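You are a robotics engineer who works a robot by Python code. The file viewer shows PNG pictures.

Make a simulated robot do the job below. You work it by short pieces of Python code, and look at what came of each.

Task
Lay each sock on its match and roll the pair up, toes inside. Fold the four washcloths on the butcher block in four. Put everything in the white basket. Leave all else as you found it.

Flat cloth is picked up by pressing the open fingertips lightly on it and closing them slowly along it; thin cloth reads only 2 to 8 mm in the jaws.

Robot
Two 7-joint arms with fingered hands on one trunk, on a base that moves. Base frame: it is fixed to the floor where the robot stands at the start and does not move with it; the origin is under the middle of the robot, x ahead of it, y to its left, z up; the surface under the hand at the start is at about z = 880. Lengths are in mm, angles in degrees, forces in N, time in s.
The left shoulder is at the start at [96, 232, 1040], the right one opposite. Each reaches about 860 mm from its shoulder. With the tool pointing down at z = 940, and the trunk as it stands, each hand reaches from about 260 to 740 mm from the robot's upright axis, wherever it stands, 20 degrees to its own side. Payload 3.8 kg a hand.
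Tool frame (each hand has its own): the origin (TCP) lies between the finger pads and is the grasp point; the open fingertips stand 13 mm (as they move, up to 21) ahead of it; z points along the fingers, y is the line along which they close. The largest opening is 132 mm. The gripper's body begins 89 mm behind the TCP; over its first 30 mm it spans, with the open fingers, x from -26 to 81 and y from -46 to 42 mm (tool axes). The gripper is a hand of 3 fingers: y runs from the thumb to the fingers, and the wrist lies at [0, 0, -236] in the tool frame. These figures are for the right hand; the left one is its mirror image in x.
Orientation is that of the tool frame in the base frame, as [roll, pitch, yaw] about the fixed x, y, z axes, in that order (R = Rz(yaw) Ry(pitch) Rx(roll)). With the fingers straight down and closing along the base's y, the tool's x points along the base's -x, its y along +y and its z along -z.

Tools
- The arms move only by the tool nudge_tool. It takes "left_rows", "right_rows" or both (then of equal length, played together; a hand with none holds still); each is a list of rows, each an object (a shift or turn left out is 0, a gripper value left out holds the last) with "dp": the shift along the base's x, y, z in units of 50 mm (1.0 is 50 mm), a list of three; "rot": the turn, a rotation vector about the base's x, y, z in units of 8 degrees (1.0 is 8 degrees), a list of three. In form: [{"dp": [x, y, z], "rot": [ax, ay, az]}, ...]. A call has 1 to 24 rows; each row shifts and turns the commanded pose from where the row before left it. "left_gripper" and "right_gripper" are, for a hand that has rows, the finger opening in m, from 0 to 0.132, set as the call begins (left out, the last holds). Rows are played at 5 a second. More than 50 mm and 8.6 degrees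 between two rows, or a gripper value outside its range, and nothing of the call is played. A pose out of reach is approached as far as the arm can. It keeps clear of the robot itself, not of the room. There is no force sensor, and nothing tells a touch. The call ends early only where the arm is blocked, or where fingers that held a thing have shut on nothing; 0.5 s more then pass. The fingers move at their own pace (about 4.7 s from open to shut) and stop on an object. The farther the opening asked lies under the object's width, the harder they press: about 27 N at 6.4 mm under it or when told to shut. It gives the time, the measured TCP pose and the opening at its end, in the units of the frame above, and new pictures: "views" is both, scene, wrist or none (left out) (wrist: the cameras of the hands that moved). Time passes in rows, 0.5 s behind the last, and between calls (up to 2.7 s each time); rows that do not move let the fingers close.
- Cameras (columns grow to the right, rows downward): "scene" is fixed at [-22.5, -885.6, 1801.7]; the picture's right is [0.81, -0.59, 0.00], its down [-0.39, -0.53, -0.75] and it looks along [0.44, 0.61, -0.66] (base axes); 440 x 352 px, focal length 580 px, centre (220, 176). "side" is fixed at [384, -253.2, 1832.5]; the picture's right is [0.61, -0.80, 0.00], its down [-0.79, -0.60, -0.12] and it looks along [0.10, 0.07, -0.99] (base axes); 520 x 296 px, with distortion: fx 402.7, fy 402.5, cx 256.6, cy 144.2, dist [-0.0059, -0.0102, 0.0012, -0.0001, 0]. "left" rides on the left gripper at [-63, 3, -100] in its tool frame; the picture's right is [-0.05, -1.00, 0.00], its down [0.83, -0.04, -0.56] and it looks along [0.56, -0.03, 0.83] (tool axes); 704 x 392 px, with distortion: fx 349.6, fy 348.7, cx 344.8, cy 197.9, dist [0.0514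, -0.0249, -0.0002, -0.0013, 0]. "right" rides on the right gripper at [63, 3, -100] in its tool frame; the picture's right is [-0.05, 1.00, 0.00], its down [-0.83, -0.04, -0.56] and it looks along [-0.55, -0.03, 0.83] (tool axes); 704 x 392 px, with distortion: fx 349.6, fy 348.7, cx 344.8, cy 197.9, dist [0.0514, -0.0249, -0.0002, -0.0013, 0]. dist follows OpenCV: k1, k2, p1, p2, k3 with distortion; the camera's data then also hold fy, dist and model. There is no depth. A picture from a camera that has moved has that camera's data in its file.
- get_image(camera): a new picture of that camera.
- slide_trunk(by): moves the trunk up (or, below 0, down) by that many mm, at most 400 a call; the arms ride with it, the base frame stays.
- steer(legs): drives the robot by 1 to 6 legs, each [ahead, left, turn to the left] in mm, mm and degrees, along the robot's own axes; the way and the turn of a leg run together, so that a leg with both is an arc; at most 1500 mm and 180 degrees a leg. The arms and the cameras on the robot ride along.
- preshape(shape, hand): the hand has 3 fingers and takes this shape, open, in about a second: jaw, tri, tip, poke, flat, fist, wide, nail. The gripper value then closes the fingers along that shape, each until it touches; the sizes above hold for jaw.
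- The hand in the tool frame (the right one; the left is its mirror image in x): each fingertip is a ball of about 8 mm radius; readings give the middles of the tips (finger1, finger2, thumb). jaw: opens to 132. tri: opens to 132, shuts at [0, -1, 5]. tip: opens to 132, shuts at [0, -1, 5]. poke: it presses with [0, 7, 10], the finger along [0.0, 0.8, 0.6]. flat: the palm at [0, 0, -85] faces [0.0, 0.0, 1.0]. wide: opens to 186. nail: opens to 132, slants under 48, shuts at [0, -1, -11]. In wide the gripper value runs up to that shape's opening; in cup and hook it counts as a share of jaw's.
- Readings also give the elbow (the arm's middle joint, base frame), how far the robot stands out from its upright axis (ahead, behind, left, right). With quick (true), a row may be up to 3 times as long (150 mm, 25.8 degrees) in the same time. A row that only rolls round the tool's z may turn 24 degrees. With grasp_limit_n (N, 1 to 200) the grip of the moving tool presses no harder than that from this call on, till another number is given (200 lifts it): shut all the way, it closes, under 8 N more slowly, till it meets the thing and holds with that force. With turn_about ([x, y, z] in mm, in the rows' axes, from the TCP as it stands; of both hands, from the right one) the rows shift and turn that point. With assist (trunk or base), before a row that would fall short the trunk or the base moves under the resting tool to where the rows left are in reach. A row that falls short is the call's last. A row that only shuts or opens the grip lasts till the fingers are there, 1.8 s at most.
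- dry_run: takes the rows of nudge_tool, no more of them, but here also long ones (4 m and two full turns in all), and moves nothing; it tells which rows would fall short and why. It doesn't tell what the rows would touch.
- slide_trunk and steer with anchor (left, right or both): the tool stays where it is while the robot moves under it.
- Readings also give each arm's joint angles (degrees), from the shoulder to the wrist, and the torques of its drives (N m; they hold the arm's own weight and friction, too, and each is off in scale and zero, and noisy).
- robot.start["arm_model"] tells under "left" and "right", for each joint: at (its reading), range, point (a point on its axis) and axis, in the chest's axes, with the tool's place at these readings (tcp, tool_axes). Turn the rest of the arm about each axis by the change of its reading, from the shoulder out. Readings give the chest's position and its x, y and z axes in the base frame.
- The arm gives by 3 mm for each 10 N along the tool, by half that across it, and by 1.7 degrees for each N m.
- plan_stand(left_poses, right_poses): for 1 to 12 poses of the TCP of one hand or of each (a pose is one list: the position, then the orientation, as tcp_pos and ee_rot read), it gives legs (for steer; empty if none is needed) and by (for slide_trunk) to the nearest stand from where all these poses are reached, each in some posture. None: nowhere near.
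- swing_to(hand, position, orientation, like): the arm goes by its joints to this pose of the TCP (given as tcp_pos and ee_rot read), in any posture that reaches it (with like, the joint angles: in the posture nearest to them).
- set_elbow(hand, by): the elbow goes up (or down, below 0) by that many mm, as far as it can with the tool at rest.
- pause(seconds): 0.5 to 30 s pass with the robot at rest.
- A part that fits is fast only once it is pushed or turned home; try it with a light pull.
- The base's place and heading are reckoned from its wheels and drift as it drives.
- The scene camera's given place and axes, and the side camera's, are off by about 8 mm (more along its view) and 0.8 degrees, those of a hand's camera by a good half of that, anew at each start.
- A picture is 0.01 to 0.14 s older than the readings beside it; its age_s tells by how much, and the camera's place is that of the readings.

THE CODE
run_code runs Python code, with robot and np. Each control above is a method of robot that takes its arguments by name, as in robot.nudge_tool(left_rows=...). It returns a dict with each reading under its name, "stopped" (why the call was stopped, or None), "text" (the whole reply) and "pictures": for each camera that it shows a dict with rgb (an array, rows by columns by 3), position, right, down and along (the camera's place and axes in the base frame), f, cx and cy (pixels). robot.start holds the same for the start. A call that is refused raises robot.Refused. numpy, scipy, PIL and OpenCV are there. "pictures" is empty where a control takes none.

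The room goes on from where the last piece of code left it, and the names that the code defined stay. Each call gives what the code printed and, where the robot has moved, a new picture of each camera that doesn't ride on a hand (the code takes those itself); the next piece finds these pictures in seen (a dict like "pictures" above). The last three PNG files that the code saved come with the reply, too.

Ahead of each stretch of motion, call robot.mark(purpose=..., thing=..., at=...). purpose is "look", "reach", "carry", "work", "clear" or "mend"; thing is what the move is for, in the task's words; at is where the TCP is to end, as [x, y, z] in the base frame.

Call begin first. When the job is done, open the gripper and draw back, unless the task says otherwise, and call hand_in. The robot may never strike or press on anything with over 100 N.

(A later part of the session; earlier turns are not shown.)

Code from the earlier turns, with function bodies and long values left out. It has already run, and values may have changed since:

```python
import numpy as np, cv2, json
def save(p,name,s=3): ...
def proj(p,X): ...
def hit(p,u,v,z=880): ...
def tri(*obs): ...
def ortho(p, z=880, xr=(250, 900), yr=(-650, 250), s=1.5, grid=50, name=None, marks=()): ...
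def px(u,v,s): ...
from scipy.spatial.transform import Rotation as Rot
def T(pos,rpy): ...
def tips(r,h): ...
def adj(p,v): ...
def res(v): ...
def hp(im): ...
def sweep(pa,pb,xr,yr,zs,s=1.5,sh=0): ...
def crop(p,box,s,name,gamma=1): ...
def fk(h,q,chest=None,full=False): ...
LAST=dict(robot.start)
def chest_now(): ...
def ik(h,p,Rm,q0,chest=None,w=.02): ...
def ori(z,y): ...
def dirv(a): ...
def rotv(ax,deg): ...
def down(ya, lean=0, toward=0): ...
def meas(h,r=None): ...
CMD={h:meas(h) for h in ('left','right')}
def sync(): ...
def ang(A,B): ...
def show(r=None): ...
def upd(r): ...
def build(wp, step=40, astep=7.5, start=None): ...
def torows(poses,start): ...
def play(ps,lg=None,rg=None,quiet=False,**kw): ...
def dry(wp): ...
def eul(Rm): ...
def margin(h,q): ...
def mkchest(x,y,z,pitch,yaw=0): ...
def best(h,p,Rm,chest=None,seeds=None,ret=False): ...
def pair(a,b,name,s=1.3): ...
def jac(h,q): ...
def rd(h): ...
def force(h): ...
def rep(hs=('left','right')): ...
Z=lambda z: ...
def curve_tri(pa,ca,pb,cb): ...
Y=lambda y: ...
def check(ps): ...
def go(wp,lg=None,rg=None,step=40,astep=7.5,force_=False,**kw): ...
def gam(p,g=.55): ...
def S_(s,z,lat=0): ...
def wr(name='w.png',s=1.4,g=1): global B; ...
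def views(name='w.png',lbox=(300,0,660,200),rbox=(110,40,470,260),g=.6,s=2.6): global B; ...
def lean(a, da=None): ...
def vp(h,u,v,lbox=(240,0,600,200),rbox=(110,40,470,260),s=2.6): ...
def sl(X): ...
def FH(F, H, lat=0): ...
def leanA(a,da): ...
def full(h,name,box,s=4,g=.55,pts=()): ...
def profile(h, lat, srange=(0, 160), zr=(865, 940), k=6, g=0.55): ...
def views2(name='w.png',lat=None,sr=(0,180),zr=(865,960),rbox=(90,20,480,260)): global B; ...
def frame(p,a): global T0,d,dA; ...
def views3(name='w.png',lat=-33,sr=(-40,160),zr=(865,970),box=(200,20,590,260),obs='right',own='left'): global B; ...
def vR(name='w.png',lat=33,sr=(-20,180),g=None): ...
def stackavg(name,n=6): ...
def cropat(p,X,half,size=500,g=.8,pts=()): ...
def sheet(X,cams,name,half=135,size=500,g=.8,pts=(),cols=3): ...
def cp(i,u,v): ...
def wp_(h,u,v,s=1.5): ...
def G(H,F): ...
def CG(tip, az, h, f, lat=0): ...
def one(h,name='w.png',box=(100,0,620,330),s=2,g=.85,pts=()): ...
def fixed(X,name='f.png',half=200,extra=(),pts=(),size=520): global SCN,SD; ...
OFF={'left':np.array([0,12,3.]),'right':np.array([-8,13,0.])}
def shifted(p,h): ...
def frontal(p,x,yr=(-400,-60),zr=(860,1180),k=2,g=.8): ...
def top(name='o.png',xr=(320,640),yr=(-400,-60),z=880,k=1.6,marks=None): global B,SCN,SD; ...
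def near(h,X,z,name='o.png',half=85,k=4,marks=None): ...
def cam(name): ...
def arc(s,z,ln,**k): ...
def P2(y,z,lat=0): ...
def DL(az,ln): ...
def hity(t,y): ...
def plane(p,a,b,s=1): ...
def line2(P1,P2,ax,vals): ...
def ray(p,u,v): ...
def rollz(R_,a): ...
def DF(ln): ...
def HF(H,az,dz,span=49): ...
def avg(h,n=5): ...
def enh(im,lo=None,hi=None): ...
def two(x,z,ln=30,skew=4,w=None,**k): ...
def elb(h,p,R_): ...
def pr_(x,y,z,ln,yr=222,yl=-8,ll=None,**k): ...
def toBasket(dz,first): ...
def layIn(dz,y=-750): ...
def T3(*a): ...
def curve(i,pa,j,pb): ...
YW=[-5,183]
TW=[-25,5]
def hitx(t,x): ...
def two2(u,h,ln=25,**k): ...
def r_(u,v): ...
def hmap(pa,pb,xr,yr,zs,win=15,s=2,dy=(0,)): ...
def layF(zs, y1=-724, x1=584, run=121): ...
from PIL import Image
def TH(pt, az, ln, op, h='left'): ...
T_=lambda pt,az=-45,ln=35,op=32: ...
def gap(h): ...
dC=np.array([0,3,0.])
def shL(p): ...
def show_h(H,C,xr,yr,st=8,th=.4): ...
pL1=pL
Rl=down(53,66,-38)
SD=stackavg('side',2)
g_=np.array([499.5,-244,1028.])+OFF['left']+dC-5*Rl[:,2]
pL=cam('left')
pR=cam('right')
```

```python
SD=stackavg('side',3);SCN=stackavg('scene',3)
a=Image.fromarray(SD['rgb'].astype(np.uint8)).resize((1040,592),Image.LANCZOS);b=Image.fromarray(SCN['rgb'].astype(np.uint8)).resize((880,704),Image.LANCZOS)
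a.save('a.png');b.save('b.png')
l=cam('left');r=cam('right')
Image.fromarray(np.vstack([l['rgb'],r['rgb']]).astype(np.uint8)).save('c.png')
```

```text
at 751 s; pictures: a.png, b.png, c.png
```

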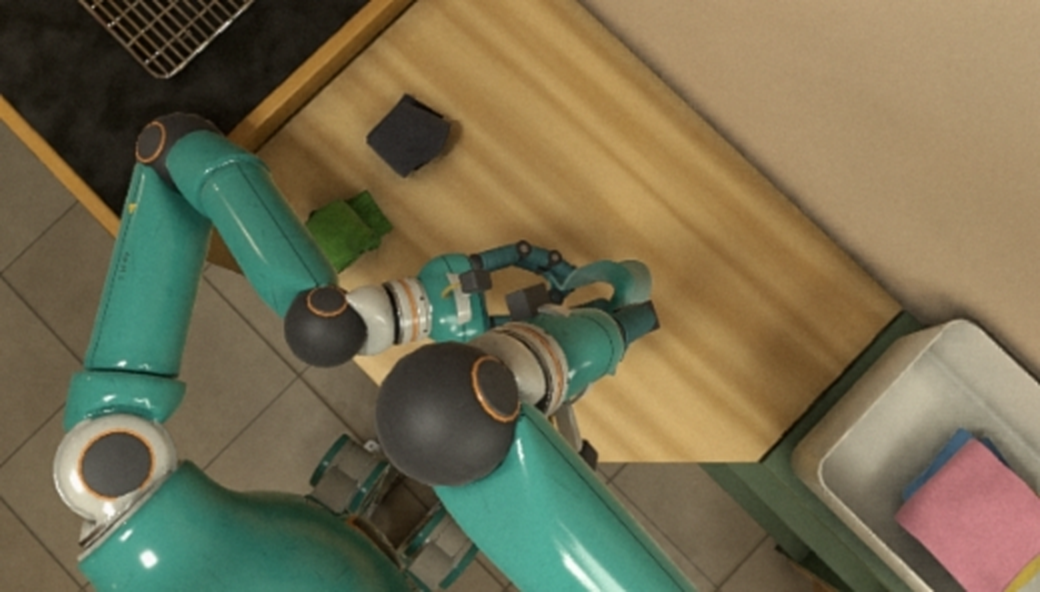

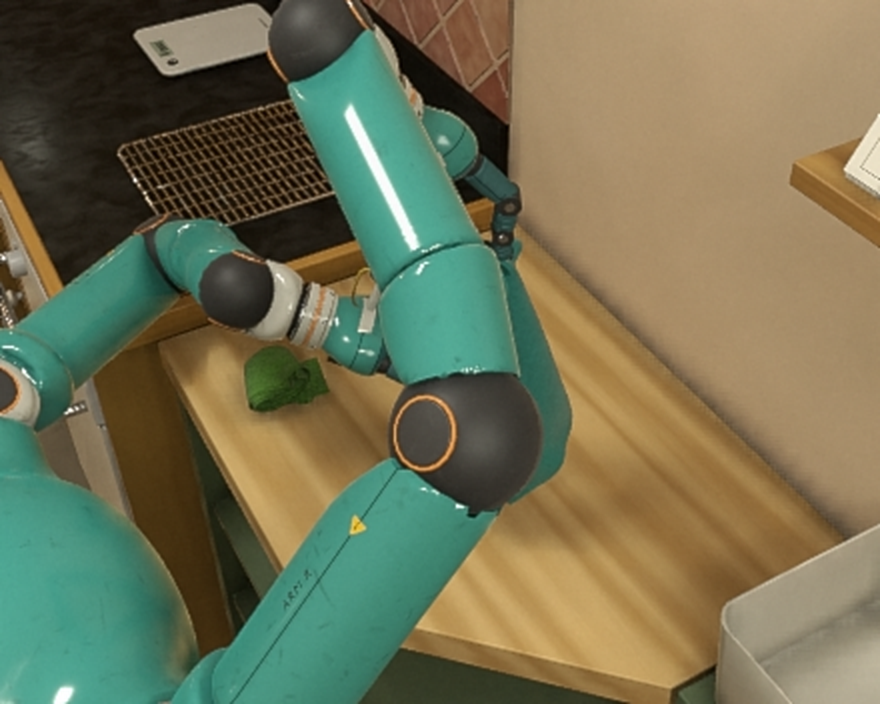

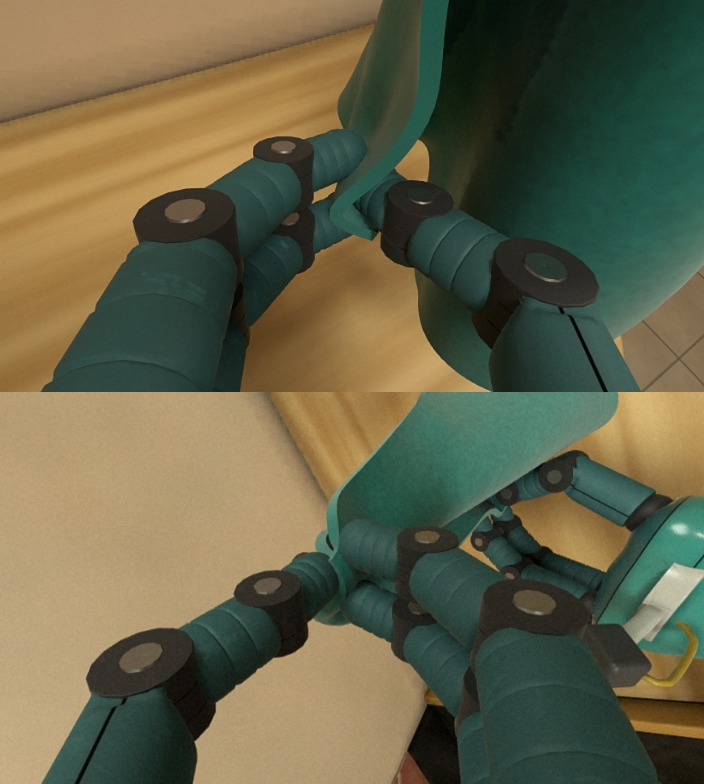

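```python
from scipy.spatial.transform import Slerp
def sl(Ra,Rb,t): return Slerp([0,1],Rot.from_matrix([Ra,Rb]))(t).as_matrix()
end=two(420,1140,28)
L0,R0=CMD['left'],CMD['right']
wl=lambda p,h:np.array(p,float)-np.array(OFF[h])
d0=wl(R0[0],'right')-wl(L0[0],'left');d1=wl(end['right'][0],'right')-wl(end['left'][0],'left')
c0=(wl(R0[0],'right')+wl(L0[0],'left'))/2;c1=(wl(end['right'][0],'right')+wl(end['left'][0],'left'))/2
print(d0,np.linalg.norm(d0),d1,c0,c1)
wp=[]
for t in (.2,.4,.6,.8,1):
    dd=d0/np.linalg.norm(d0)*(1-t)+d1/np.linalg.norm(d1)*t;dd/=np.linalg.norm(dd)
    ln_=188 if t>.3 else 192
    if t==1: ln_=np.linalg.norm(d1)
    c=c0*(1-t)+c1*t+Z(14*np.sin(np.pi*t))
    wp.append({'left':(c-dd*ln_/2+OFF['left'],sl(L0[1],end['left'][1],t)),'right':(c+dd*ln_/2+OFF['right'],sl(R0[1],end['right'][1],t)),'n':2})
    for h in ('left','right'): elb(h,*wp[-1][h])
print(check(build(wp)))
```

```text
[-19.20058178 -60.91217372 190.16631678] 200.60454453339915 [   0. -187.    0.] [ 486.30029089 -268.64391314 1125.11684161] [ 424.  -244.5 1140. ]
left [ 482. -204. 1057.] q [ 115.   70.  -44.  133. -110.   72.  -44.] minmargin 11.0 err 0.0 elbow [ 332.  209. 1082.]
right [ 458. -299. 1219.] q [169.  50. -78.  84. -76. 114.  95.] minmargin 1.0 err 0.0 elbow [ 280. -519. 1287.]
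left [ 468. -180. 1082.] q [124.  74. -46. 127. -93.  75. -63.] minmargin 17.0 err 0.0 elbow [ 315.  216. 1120.]
right [ 447. -313. 1210.] q [167.  55. -75.  90. -75. 113.  91.] minmargin 2.0 err 0.0 elbow [ 281. -547. 1277.]
left [ 453. -159. 1107.] q [134.  74. -50. 121. -81.  83. -79.] minmargin 23.0 err 0.0 elbow [ 304.  210. 1153.]
right [ 437. -324. 1191.] q [164.  60. -72.  98. -73. 111.  87.] minmargin 4.0 err 0.0 elbow [ 282. -575. 1263.]
left [ 439. -146. 1128.] q [143.  72. -55. 114. -74.  91. -92.] minmargin 24.0 err 0.0 elbow [ 300.  194. 1185.]
right [ 426. -328. 1165.] q [160.  64. -69. 105. -72. 108.  83.] minmargin 7.0 err 0.0 elbow [ 285. -596. 1247.]
left [ 424. -139. 1143.] q [ 151.   69.  -61.  109.  -70.   99. -104.] minmargin 16.0 err 0.0 elbow [ 297.  172. 1214.]
right [ 416. -325. 1140.] q [156.  67. -66. 111. -71. 104.  79.] minmargin 11.0 err 0.0 elbow [ 289. -610. 1232.]
True
at 751 s; pictures: scene, side
```

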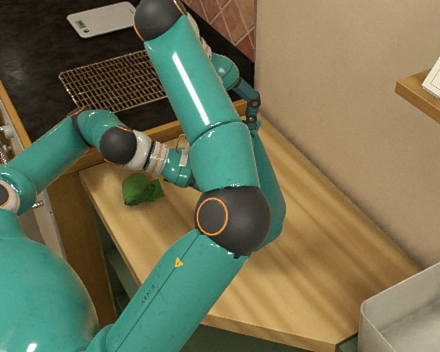

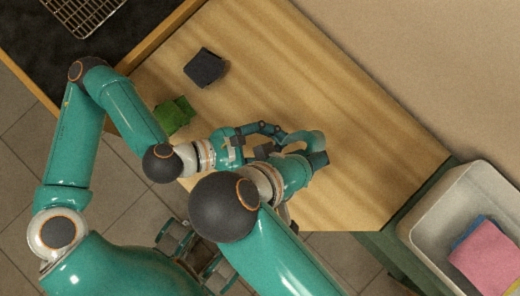

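```python
robot.mark(purpose='work',thing='teal washcloth',at=[420,-232,1140])
go(wp)
print(gap('left'),gap('right'))
fixed(np.array([430,-240,1020.]),half=260,size=520)
l=cam('left');r=cam('right')
Image.fromarray(np.vstack([l['rgb'],r['rgb']]).astype(np.uint8)).save('c.png')
```

```text
t 753.5 stopped: None base [-17.1, -228.3, 0.1] chest [35.0, -225.1, 1023.9]
  left [ 423.3 -138.9 1142.9] err [-0.7  0.1 -0.1] 0.4 open 0.0 q [142, 64, -48, 109, -74, 107, -101] tq [11.03, 1.29, 3.78, -2.4]
  right [ 415.  -325.2 1140.4] err [-1.  -0.2  0.4] 0.5 open 0.0 q [158, 67, -69, 111, -70, 103, 79] tq [7.82, -0.35, 5.82, -5.56]
8.349346084820628 14.750309436090514
at 755 s; pictures: scene, side, f.png, c.png
```

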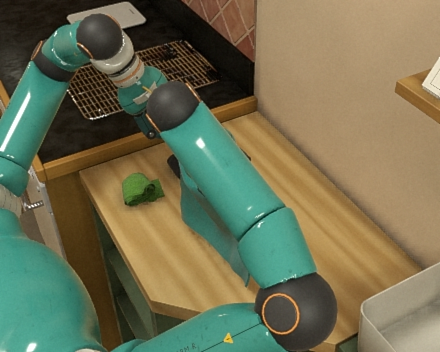

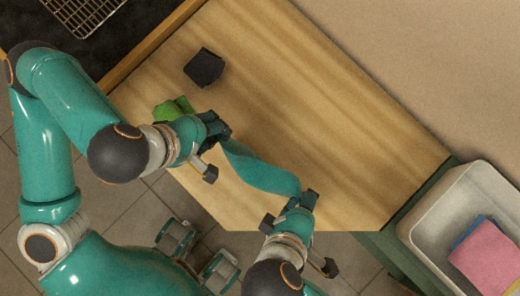

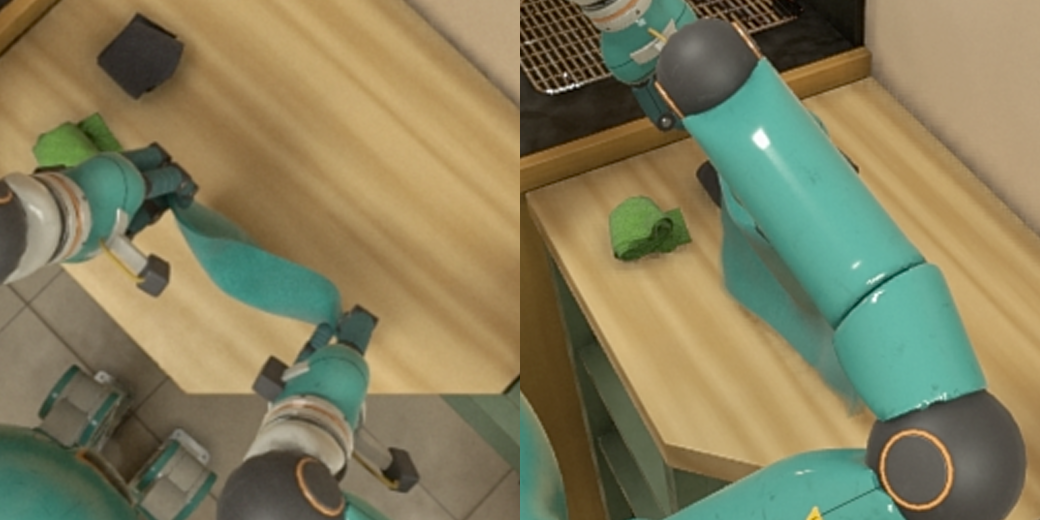

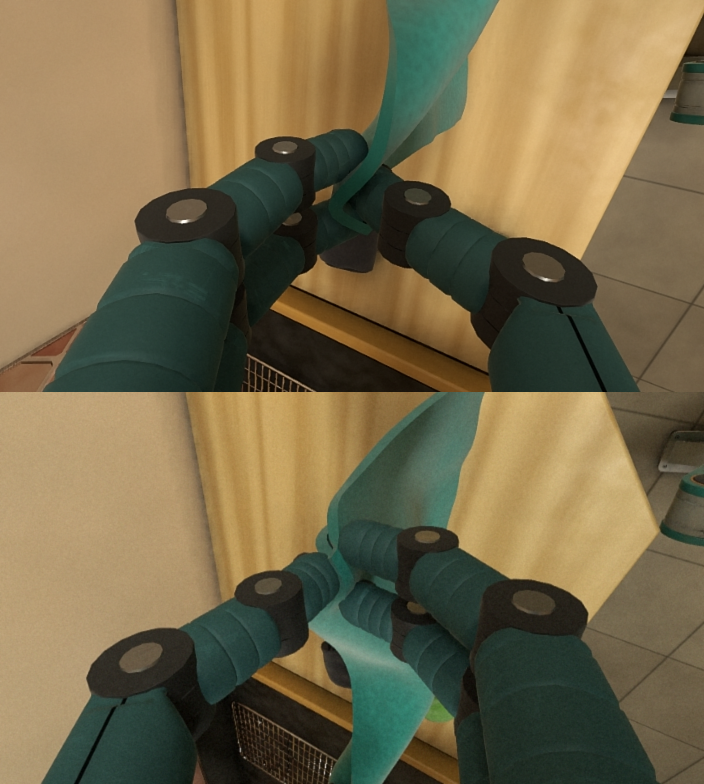

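```python
B={h:cam(h) for h in ('left','right')}
sheet(np.array([420,-240,930.]),[SCN,shifted(B['left'],'left'),shifted(B['right'],'right')],'s.png',half=190,size=560,g=.8)
```

```text
at 755 s; pictures: s.png
```

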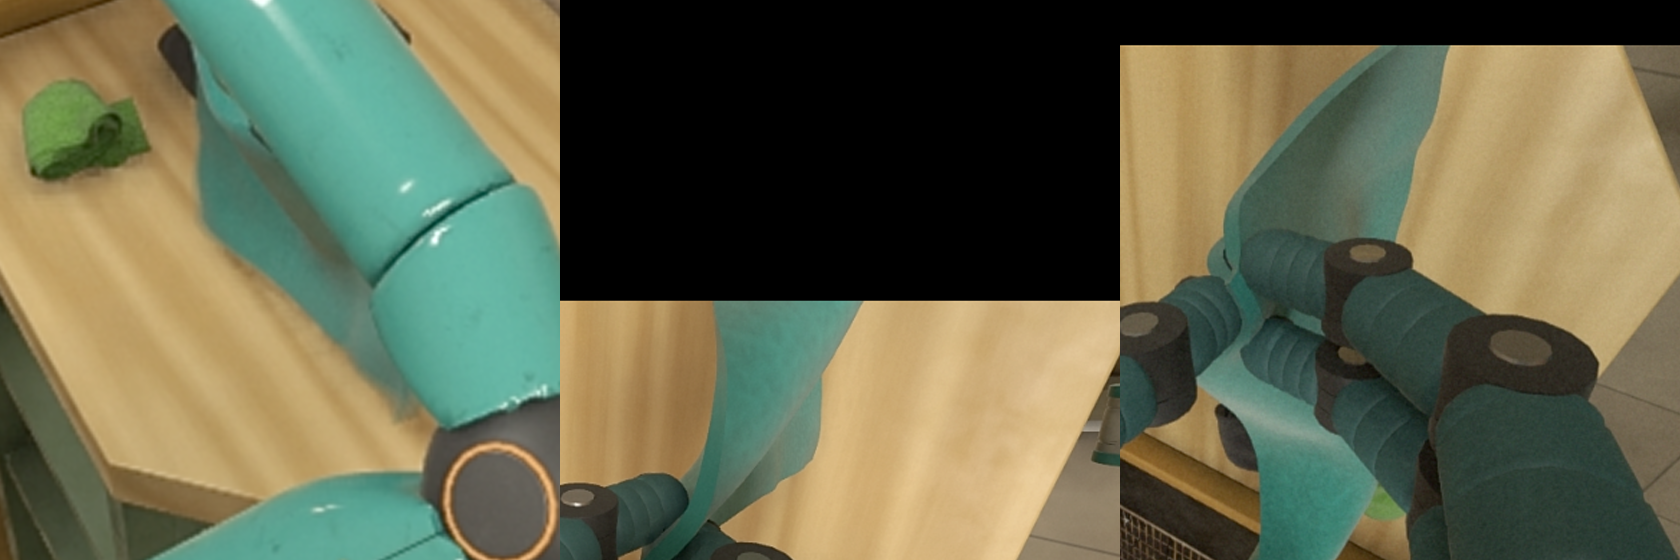

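```python
for uv in ((205,220),(240,258),(345,360),(396,422)):
    p,u,v=cp(0,*uv)
    print(uv,[hit(p,u,v,z).round() for z in (878,890,900,915)])
for uv in ((818,440),(812,460),(822,375)):
    p,u,v=cp(1,*uv)
    print(uv,[hit(p,u,v,z).round() for z in (878,890,900,915)])
for uv in ((1400,235),(1415,155),(1440,90)):
    p,u,v=cp(2,*uv)
    print(uv,[hit(p,u,v,z).round() for z in (878,890,900,915)])
```

```text
(205, 220) [array([ 436., -120.,  878.]), array([ 431., -130.,  890.]), array([ 426., -138.,  900.]), array([ 418., -150.,  915.])]
(240, 258) [array([ 435., -167.,  878.]), array([ 429., -176.,  890.]), array([ 425., -184.,  900.]), array([ 417., -195.,  915.])]
(345, 360) [array([ 438., -288.,  878.]), array([ 433., -295.,  890.]), array([ 428., -302.,  900.]), array([ 420., -312.,  915.])]
(396, 422) [array([ 434., -349.,  878.]), array([ 428., -356.,  890.]), array([ 423., -362.,  900.]), array([ 416., -371.,  915.])]
(818, 440) [array([ 426., -150.,  878.]), array([ 424., -151.,  890.]), array([ 423., -152.,  900.]), array([ 421., -154.,  915.])]
(812, 460) [array([ 428., -135.,  878.]), array([ 426., -137.,  890.]), array([ 425., -139.,  900.]), array([ 423., -141.,  915.])]
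(822, 375) [array([ 429., -193.,  878.]), array([ 428., -193.,  890.]), array([ 426., -193.,  900.]), array([ 424., -193.,  915.])]
(1400, 235) [array([ 434., -247.,  878.]), array([ 432., -252.,  890.]), array([ 430., -257.,  900.]), array([ 428., -264.,  915.])]
(1415, 155) [array([ 434., -303.,  878.]), array([ 432., -307.,  890.]), array([ 430., -310.,  900.]), array([ 428., -314.,  915.])]
(1440, 90) [array([ 427., -342.,  878.]), array([ 425., -344.,  890.]), array([ 423., -346.,  900.]), array([ 421., -349.,  915.])]
at 755 s; pictures: none, as the robot has not moved
```

```python
robot.mark(purpose='work',thing='teal washcloth',at=[540,-232,1019])
go([two(418,1121,28,n=2),two(448,1095,28,n=3),two(492,1059,28,n=3),two(540,1019,28,n=3)])
print(gap('left'),gap('right'))
top(xr=(360,620),yr=(-420,-80),z=881,k=2.05)
Image.fromarray(np.vstack([B['left']['rgb'],B['right']['rgb']]).astype(np.uint8)).save('c.png')
```

```text
t 757.9 stopped: None base [-17.0, -228.2, 0.1] chest [35.2, -225.1, 1023.9]
  left [ 544.  -139.8 1021.5] err [ 0.  -0.8 -0.5] 0.4 open 0.0 q [127, 64, -58, 105, -91, 91, -113] tq [13.64, 3.34, 5.27, -1.32]
  right [ 536.3 -324.6 1018.5] err [ 0.3  0.4 -0.5] 0.2 open 0.0 q [142, 65, -78, 108, -88, 88, 72] tq [11.02, 1.52, 8.46, -3.18]
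8.353451623492456 14.749451610151024
at 758 s; pictures: scene, side, c.png
```

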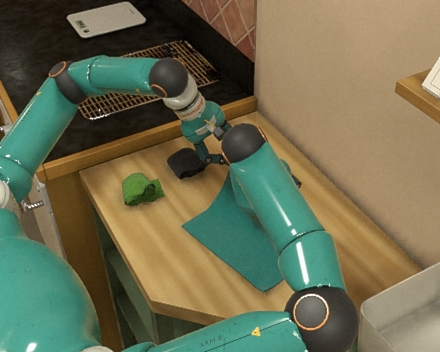

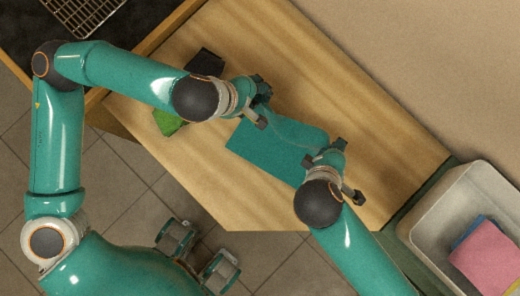

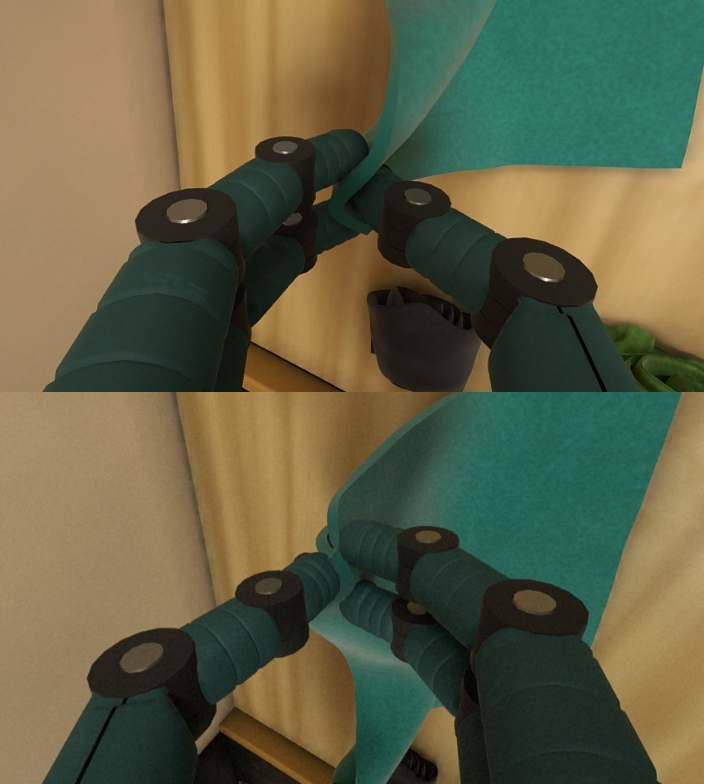

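```python
xr=(380,620);yr=(-420,-80)
Image.fromarray(np.hstack([ortho(gam(p,.85),881,xr,yr,1.9,grid=20) for p in (SD,SCN)])).save('o1.png')
Image.fromarray(np.hstack([ortho(gam(p,.85),881,xr,yr,1.9,grid=20) for p in (shifted(B['left'],'left'),shifted(B['right'],'right'))])).save('o2.png')
```

```text
at 758 s; pictures: o1.png, o2.png
```

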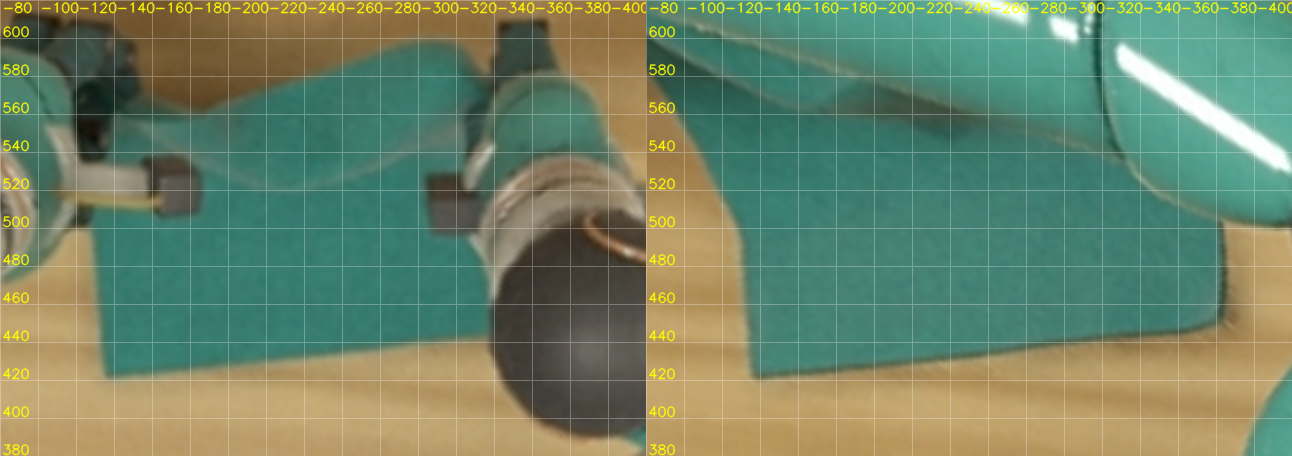

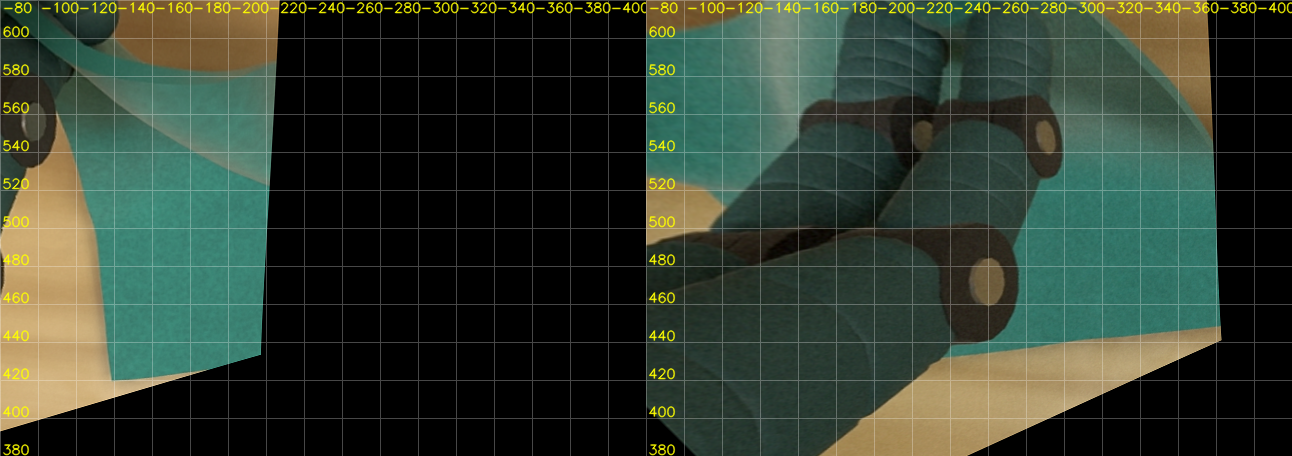

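```python
SCN=stackavg('scene',10)
sheet(np.array([450,-378,881.]),[SCN],'s.png',half=50,size=600,g=.8,cols=1)
sheet(np.array([425,-140,881.]),[SCN],'s2.png',half=50,size=600,g=.8,cols=1)
Image.fromarray(np.hstack([np.array(Image.open('s.png')),np.array(Image.open('s2.png'))])).save('s3.png')
```

```text
at 758 s; pictures: s.png, s2.png, s3.png
```

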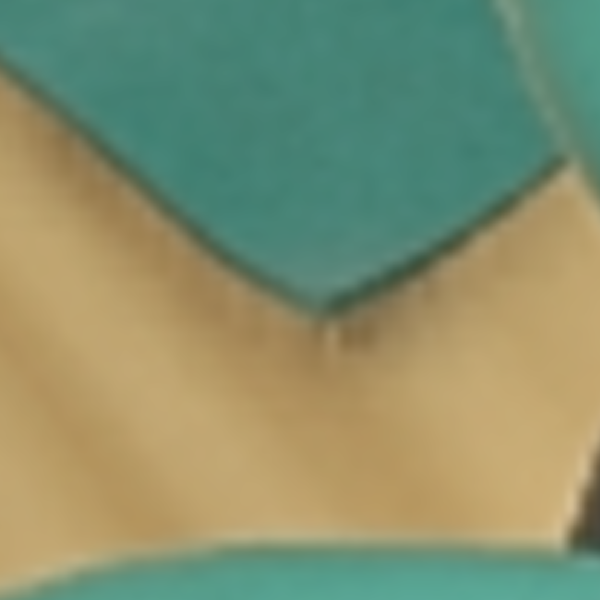

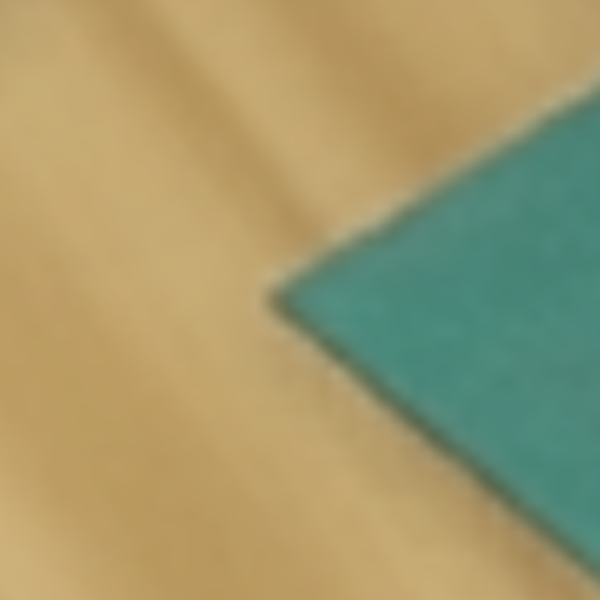

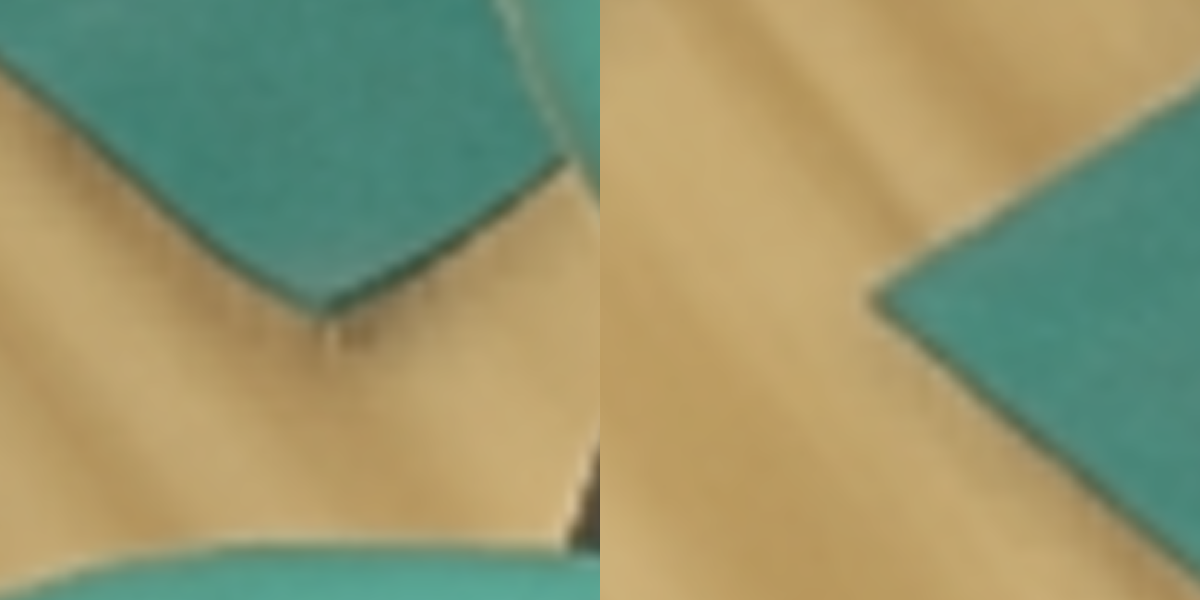

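```python
cL=np.array([421,-136.5,0]);cR=np.array([447,-387.,0])
e_=(cL-cR)/np.linalg.norm(cL-cR);u_=np.array([e_[1],-e_[0],0]);azE=np.degrees(np.arctan2(e_[1],e_[0]))
tL=cL-21*e_+18*u_+OFF['left']+Z(877);tR=cR+40*e_+31*u_+OFF['right']+Z(876)
print(azE,tL,tR,np.linalg.norm((tL-OFF['left'])-(tR-OFF['right'])))
def two3(u,h,lnL,lnR,**k):
    d=azE-90
    return dict({'left':(tL+u*u_+Z(h),down(YW[0]+d,lnL,TW[0]+d)),'right':(tR+u*u_+Z(h),down(YW[1]+d,lnR,TW[1]+d))},**k)
wp=[two3(76,118,29,27,n=2),two3(46,90,31,26,n=2),two3(18,58,33,25,n=2),two3(2,38,35,25,n=2)]
for h in ('left','right'): elb(h,*wp[-1][h])
robot.mark(purpose='work',thing='teal washcloth',at=list(((tL+tR)/2+Z(38)).round()))
go(wp)
print(gap('left'),gap('right'))
top(xr=(360,620),yr=(-420,-80),z=884,k=1.6)
Image.fromarray(np.vstack([B['left']['rgb'],B['right']['rgb']]).astype(np.uint8)).save('c.png')
fixed(np.array([470,-255,890.]),half=190,size=600)
```

```text
95.92564937978992 [ 441.07181486 -143.52950993  880.        ] [ 465.70484487 -331.01335951  876.        ] 191.2905543947591
left [ 443. -143.  918.] q [ 126.   71.  -71.  140. -106.   81.  -77.] minmargin 4.0 err 0.0 elbow [ 329.  200. 1117.]
right [ 468. -331.  914.] q [130.  70. -77. 129. -95.  82.  80.] minmargin 15.0 err 0.0 elbow [ 327. -646. 1131.]
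t 760.4 stopped: None base [-17.0, -228.2, 0.1] chest [35.4, -225.3, 1023.3]
  left [ 442.8 -143.3  918.1] err [-0.3  0.   0.1] 0.2 open 0.0 q [119, 69, -62, 140, -107, 87, -79] tq [11.29, 3.15, 4.68, -1.81]
  right [ 467.6 -331.   914.3] err [-0.1 -0.2  0.3] 0.1 open 0.0 q [134, 71, -82, 129, -94, 79, 80] tq [9.38, 0.79, 7.78, -2.29]
9.349495144695465 14.749865482664017
at 760 s; pictures: scene, side, o.png, c.png, f.png
```

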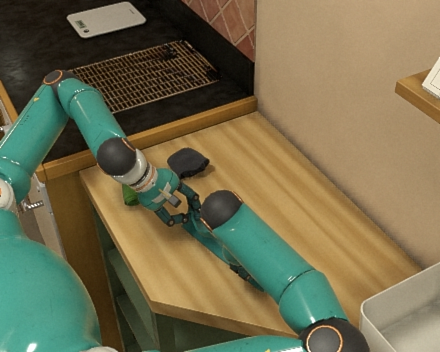

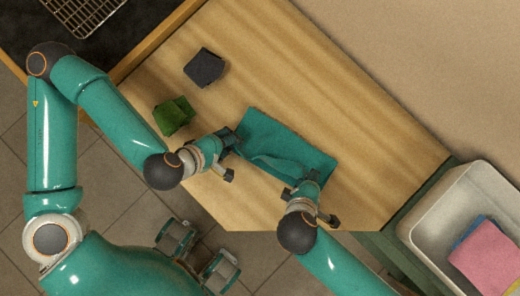

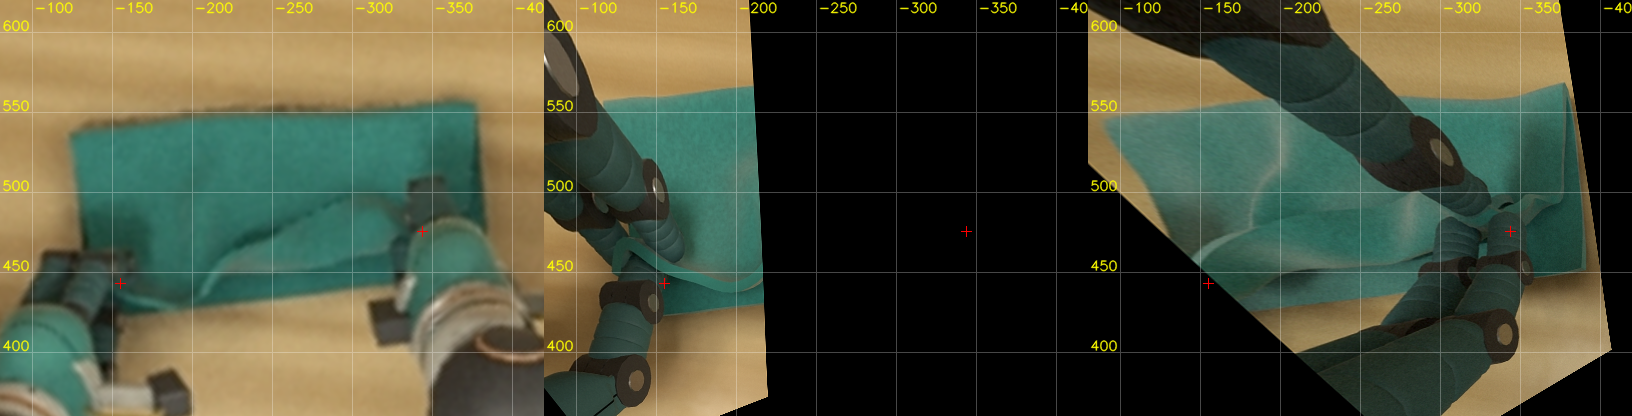

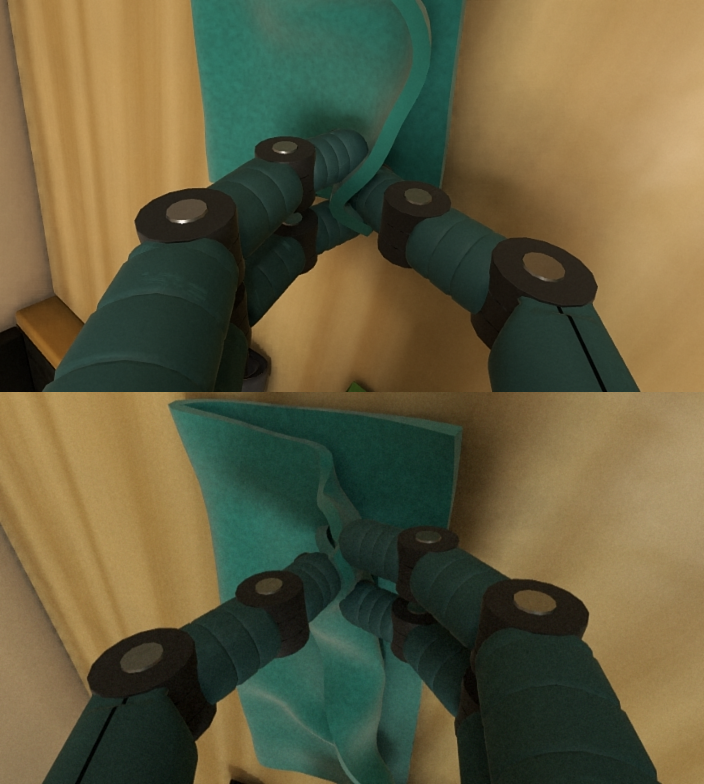

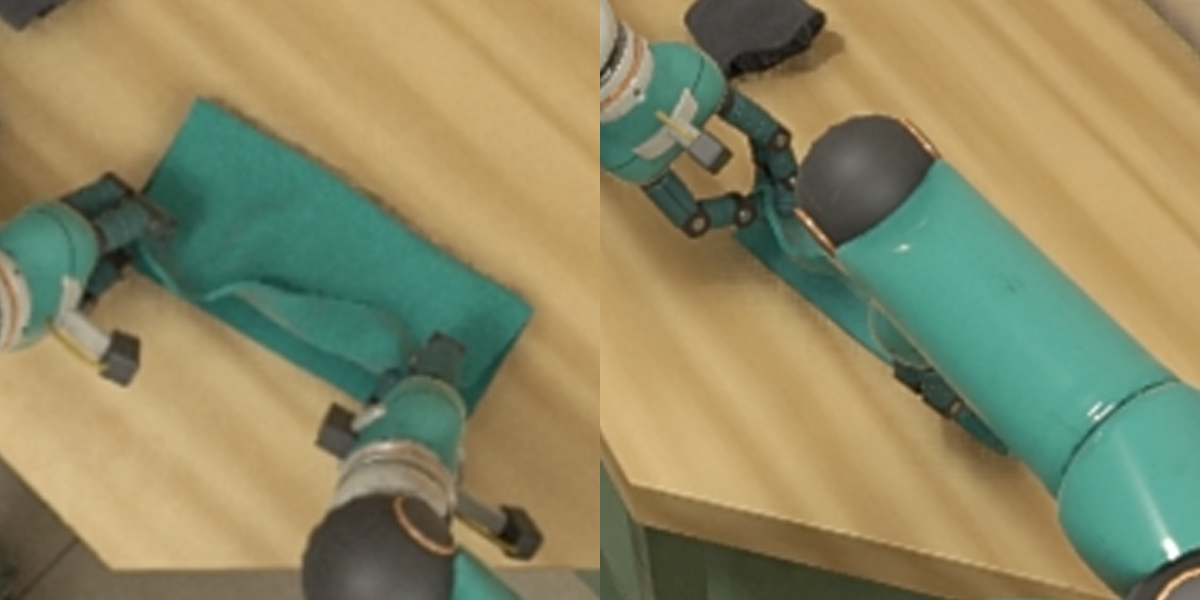

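```python
B['right']=avg('right',6);B['left']=avg('left',6)
def zoom(p,box,s,g=.65):
    im=gam(p,g)['rgb'];im=np.asarray(im).astype(np.uint8)[box[1]:box[3],box[0]:box[2]]
    return cv2.resize(im,None,fx=s,fy=s,interpolation=cv2.INTER_CUBIC)
Image.fromarray(zoom(B['right'],(150,0,490,392),2.6)).save('z1.png')
Image.fromarray(zoom(B['left'],(170,0,490,280),2.8)).save('z2.png')
SD=stackavg('side',12)
ortho(gam(SD,.7),890,(400,580),(-410,-110),3.6,grid=20,name='z3.png');
```

```text
at 760 s; pictures: z1.png, z2.png, z3.png
```

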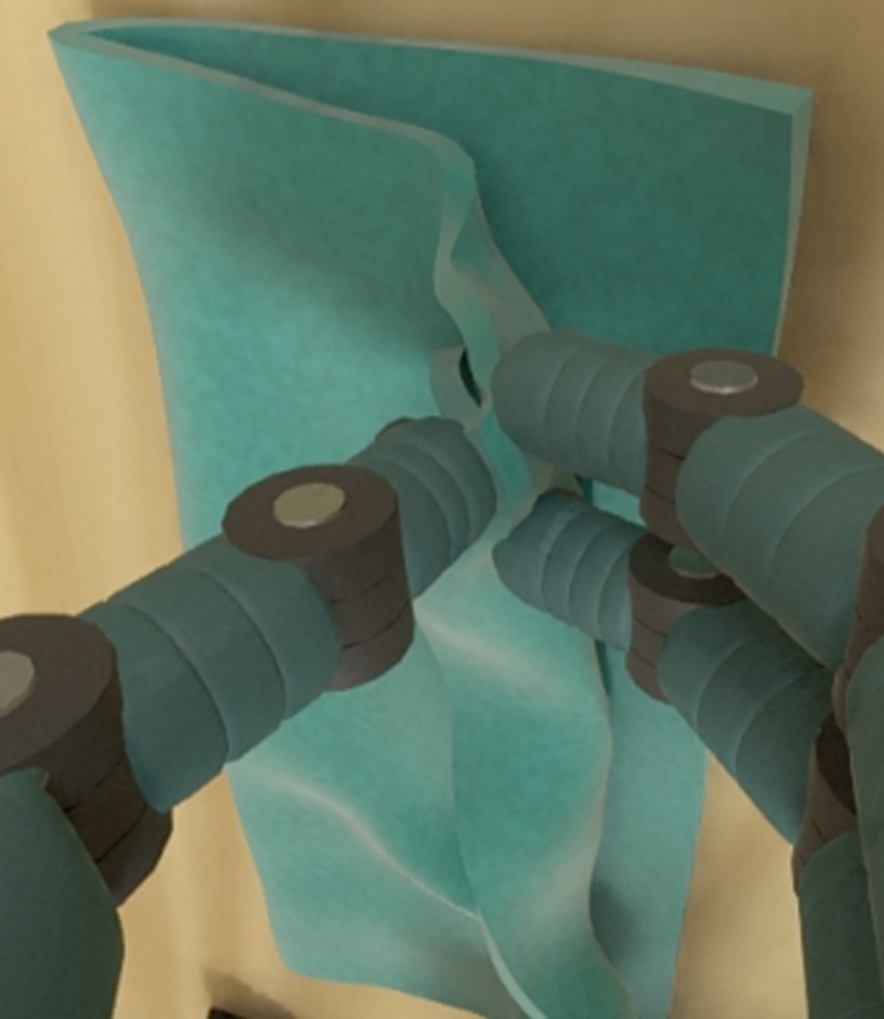

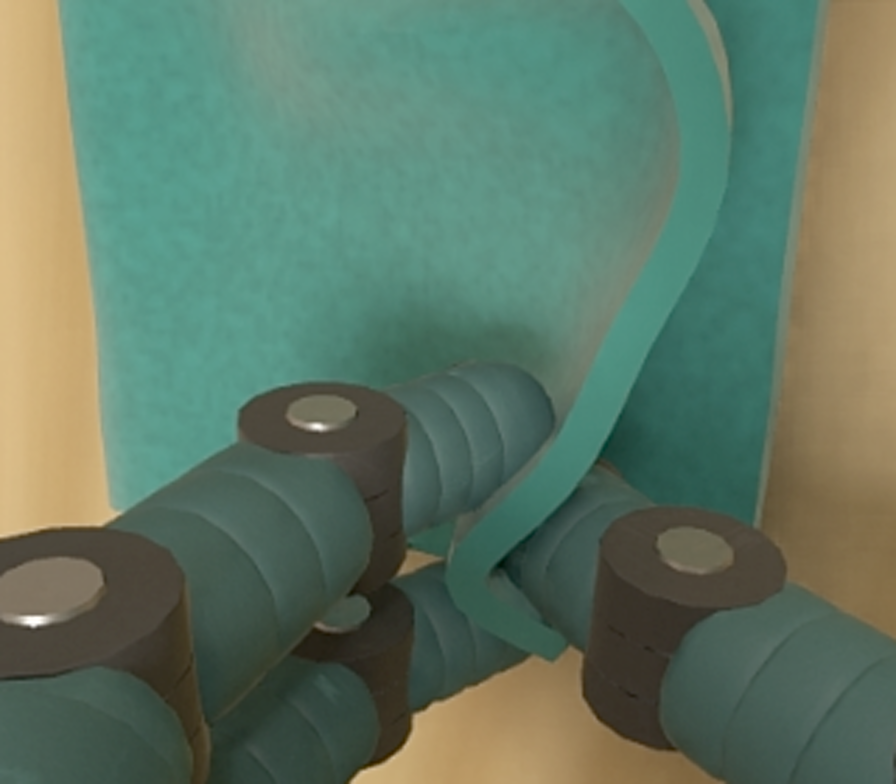

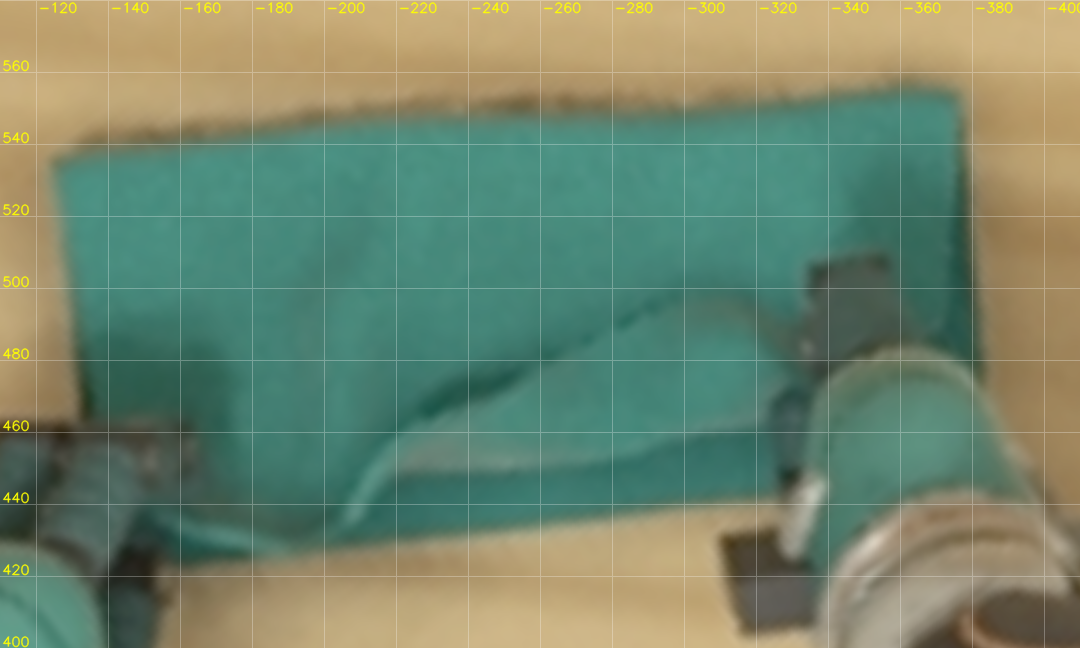

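```python
def two4(uL,hL,uR,hR,lnL,lnR,**k):
    d=azE-90
    return dict({'left':(cL-21*e_+uL*u_+OFF['left']+Z(877+hL),down(YW[0]+d,lnL,TW[0]+d)),'right':(cR+39*e_+uR*u_+OFF['right']+Z(876+hR),down(YW[1]+d,lnR,TW[1]+d))},**k)
wp=[two4(52,76,64,72,32,26,n=2),two4(100,108,114,102,29,27,n=2),two4(112,106,126,100,29,27,n=1),two4(78,84,96,80,31,26,n=2),two4(53,56,73,55,33,25,n=2),two4(38,38,60,38,35,25,n=2)]
for w in wp: print(np.linalg.norm((w['left'][0]-OFF['left'])-(w['right'][0]-OFF['right'])).round())
robot.mark(purpose='mend',thing='teal washcloth',at=list(((wp[-1]['left'][0]+wp[-1]['right'][0])/2).round()))
go(wp)
print(gap('left'),gap('right'))
B['right']=avg('right',4);B['left']=avg('left',4)
Image.fromarray(zoom(B['right'],(150,0,520,392),2.2)).save('z1.png')
Image.fromarray(zoom(B['left'],(170,0,520,280),2.4)).save('z2.png')
SD=stackavg('side',10)
ortho(gam(SD,.7),886,(400,590),(-410,-110),3.6,grid=20,name='z3.png');
```

```text
192.0
192.0
192.0
193.0
193.0
193.0
t 763.1 stopped: None base [-17.0, -228.2, 0.1] chest [35.4, -225.3, 1023.1]
  left [ 460.6 -141.5  918. ] err [-0.4 -0.   0. ] 0.2 open 0.0 q [118, 69, -63, 137, -107, 86, -82] tq [12.31, 2.58, 4.71, -1.68]
  right [ 494.3 -329.1  913.8] err [-0.4 -0.1 -0.2] 0.2 open 0.0 q [133, 69, -82, 123, -94, 79, 76] tq [10.17, 1.35, 8.44, -3.06]
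9.353074225775302 14.750364960258116
at 763 s; pictures: scene, side, z1.png, z2.png, z3.png
```

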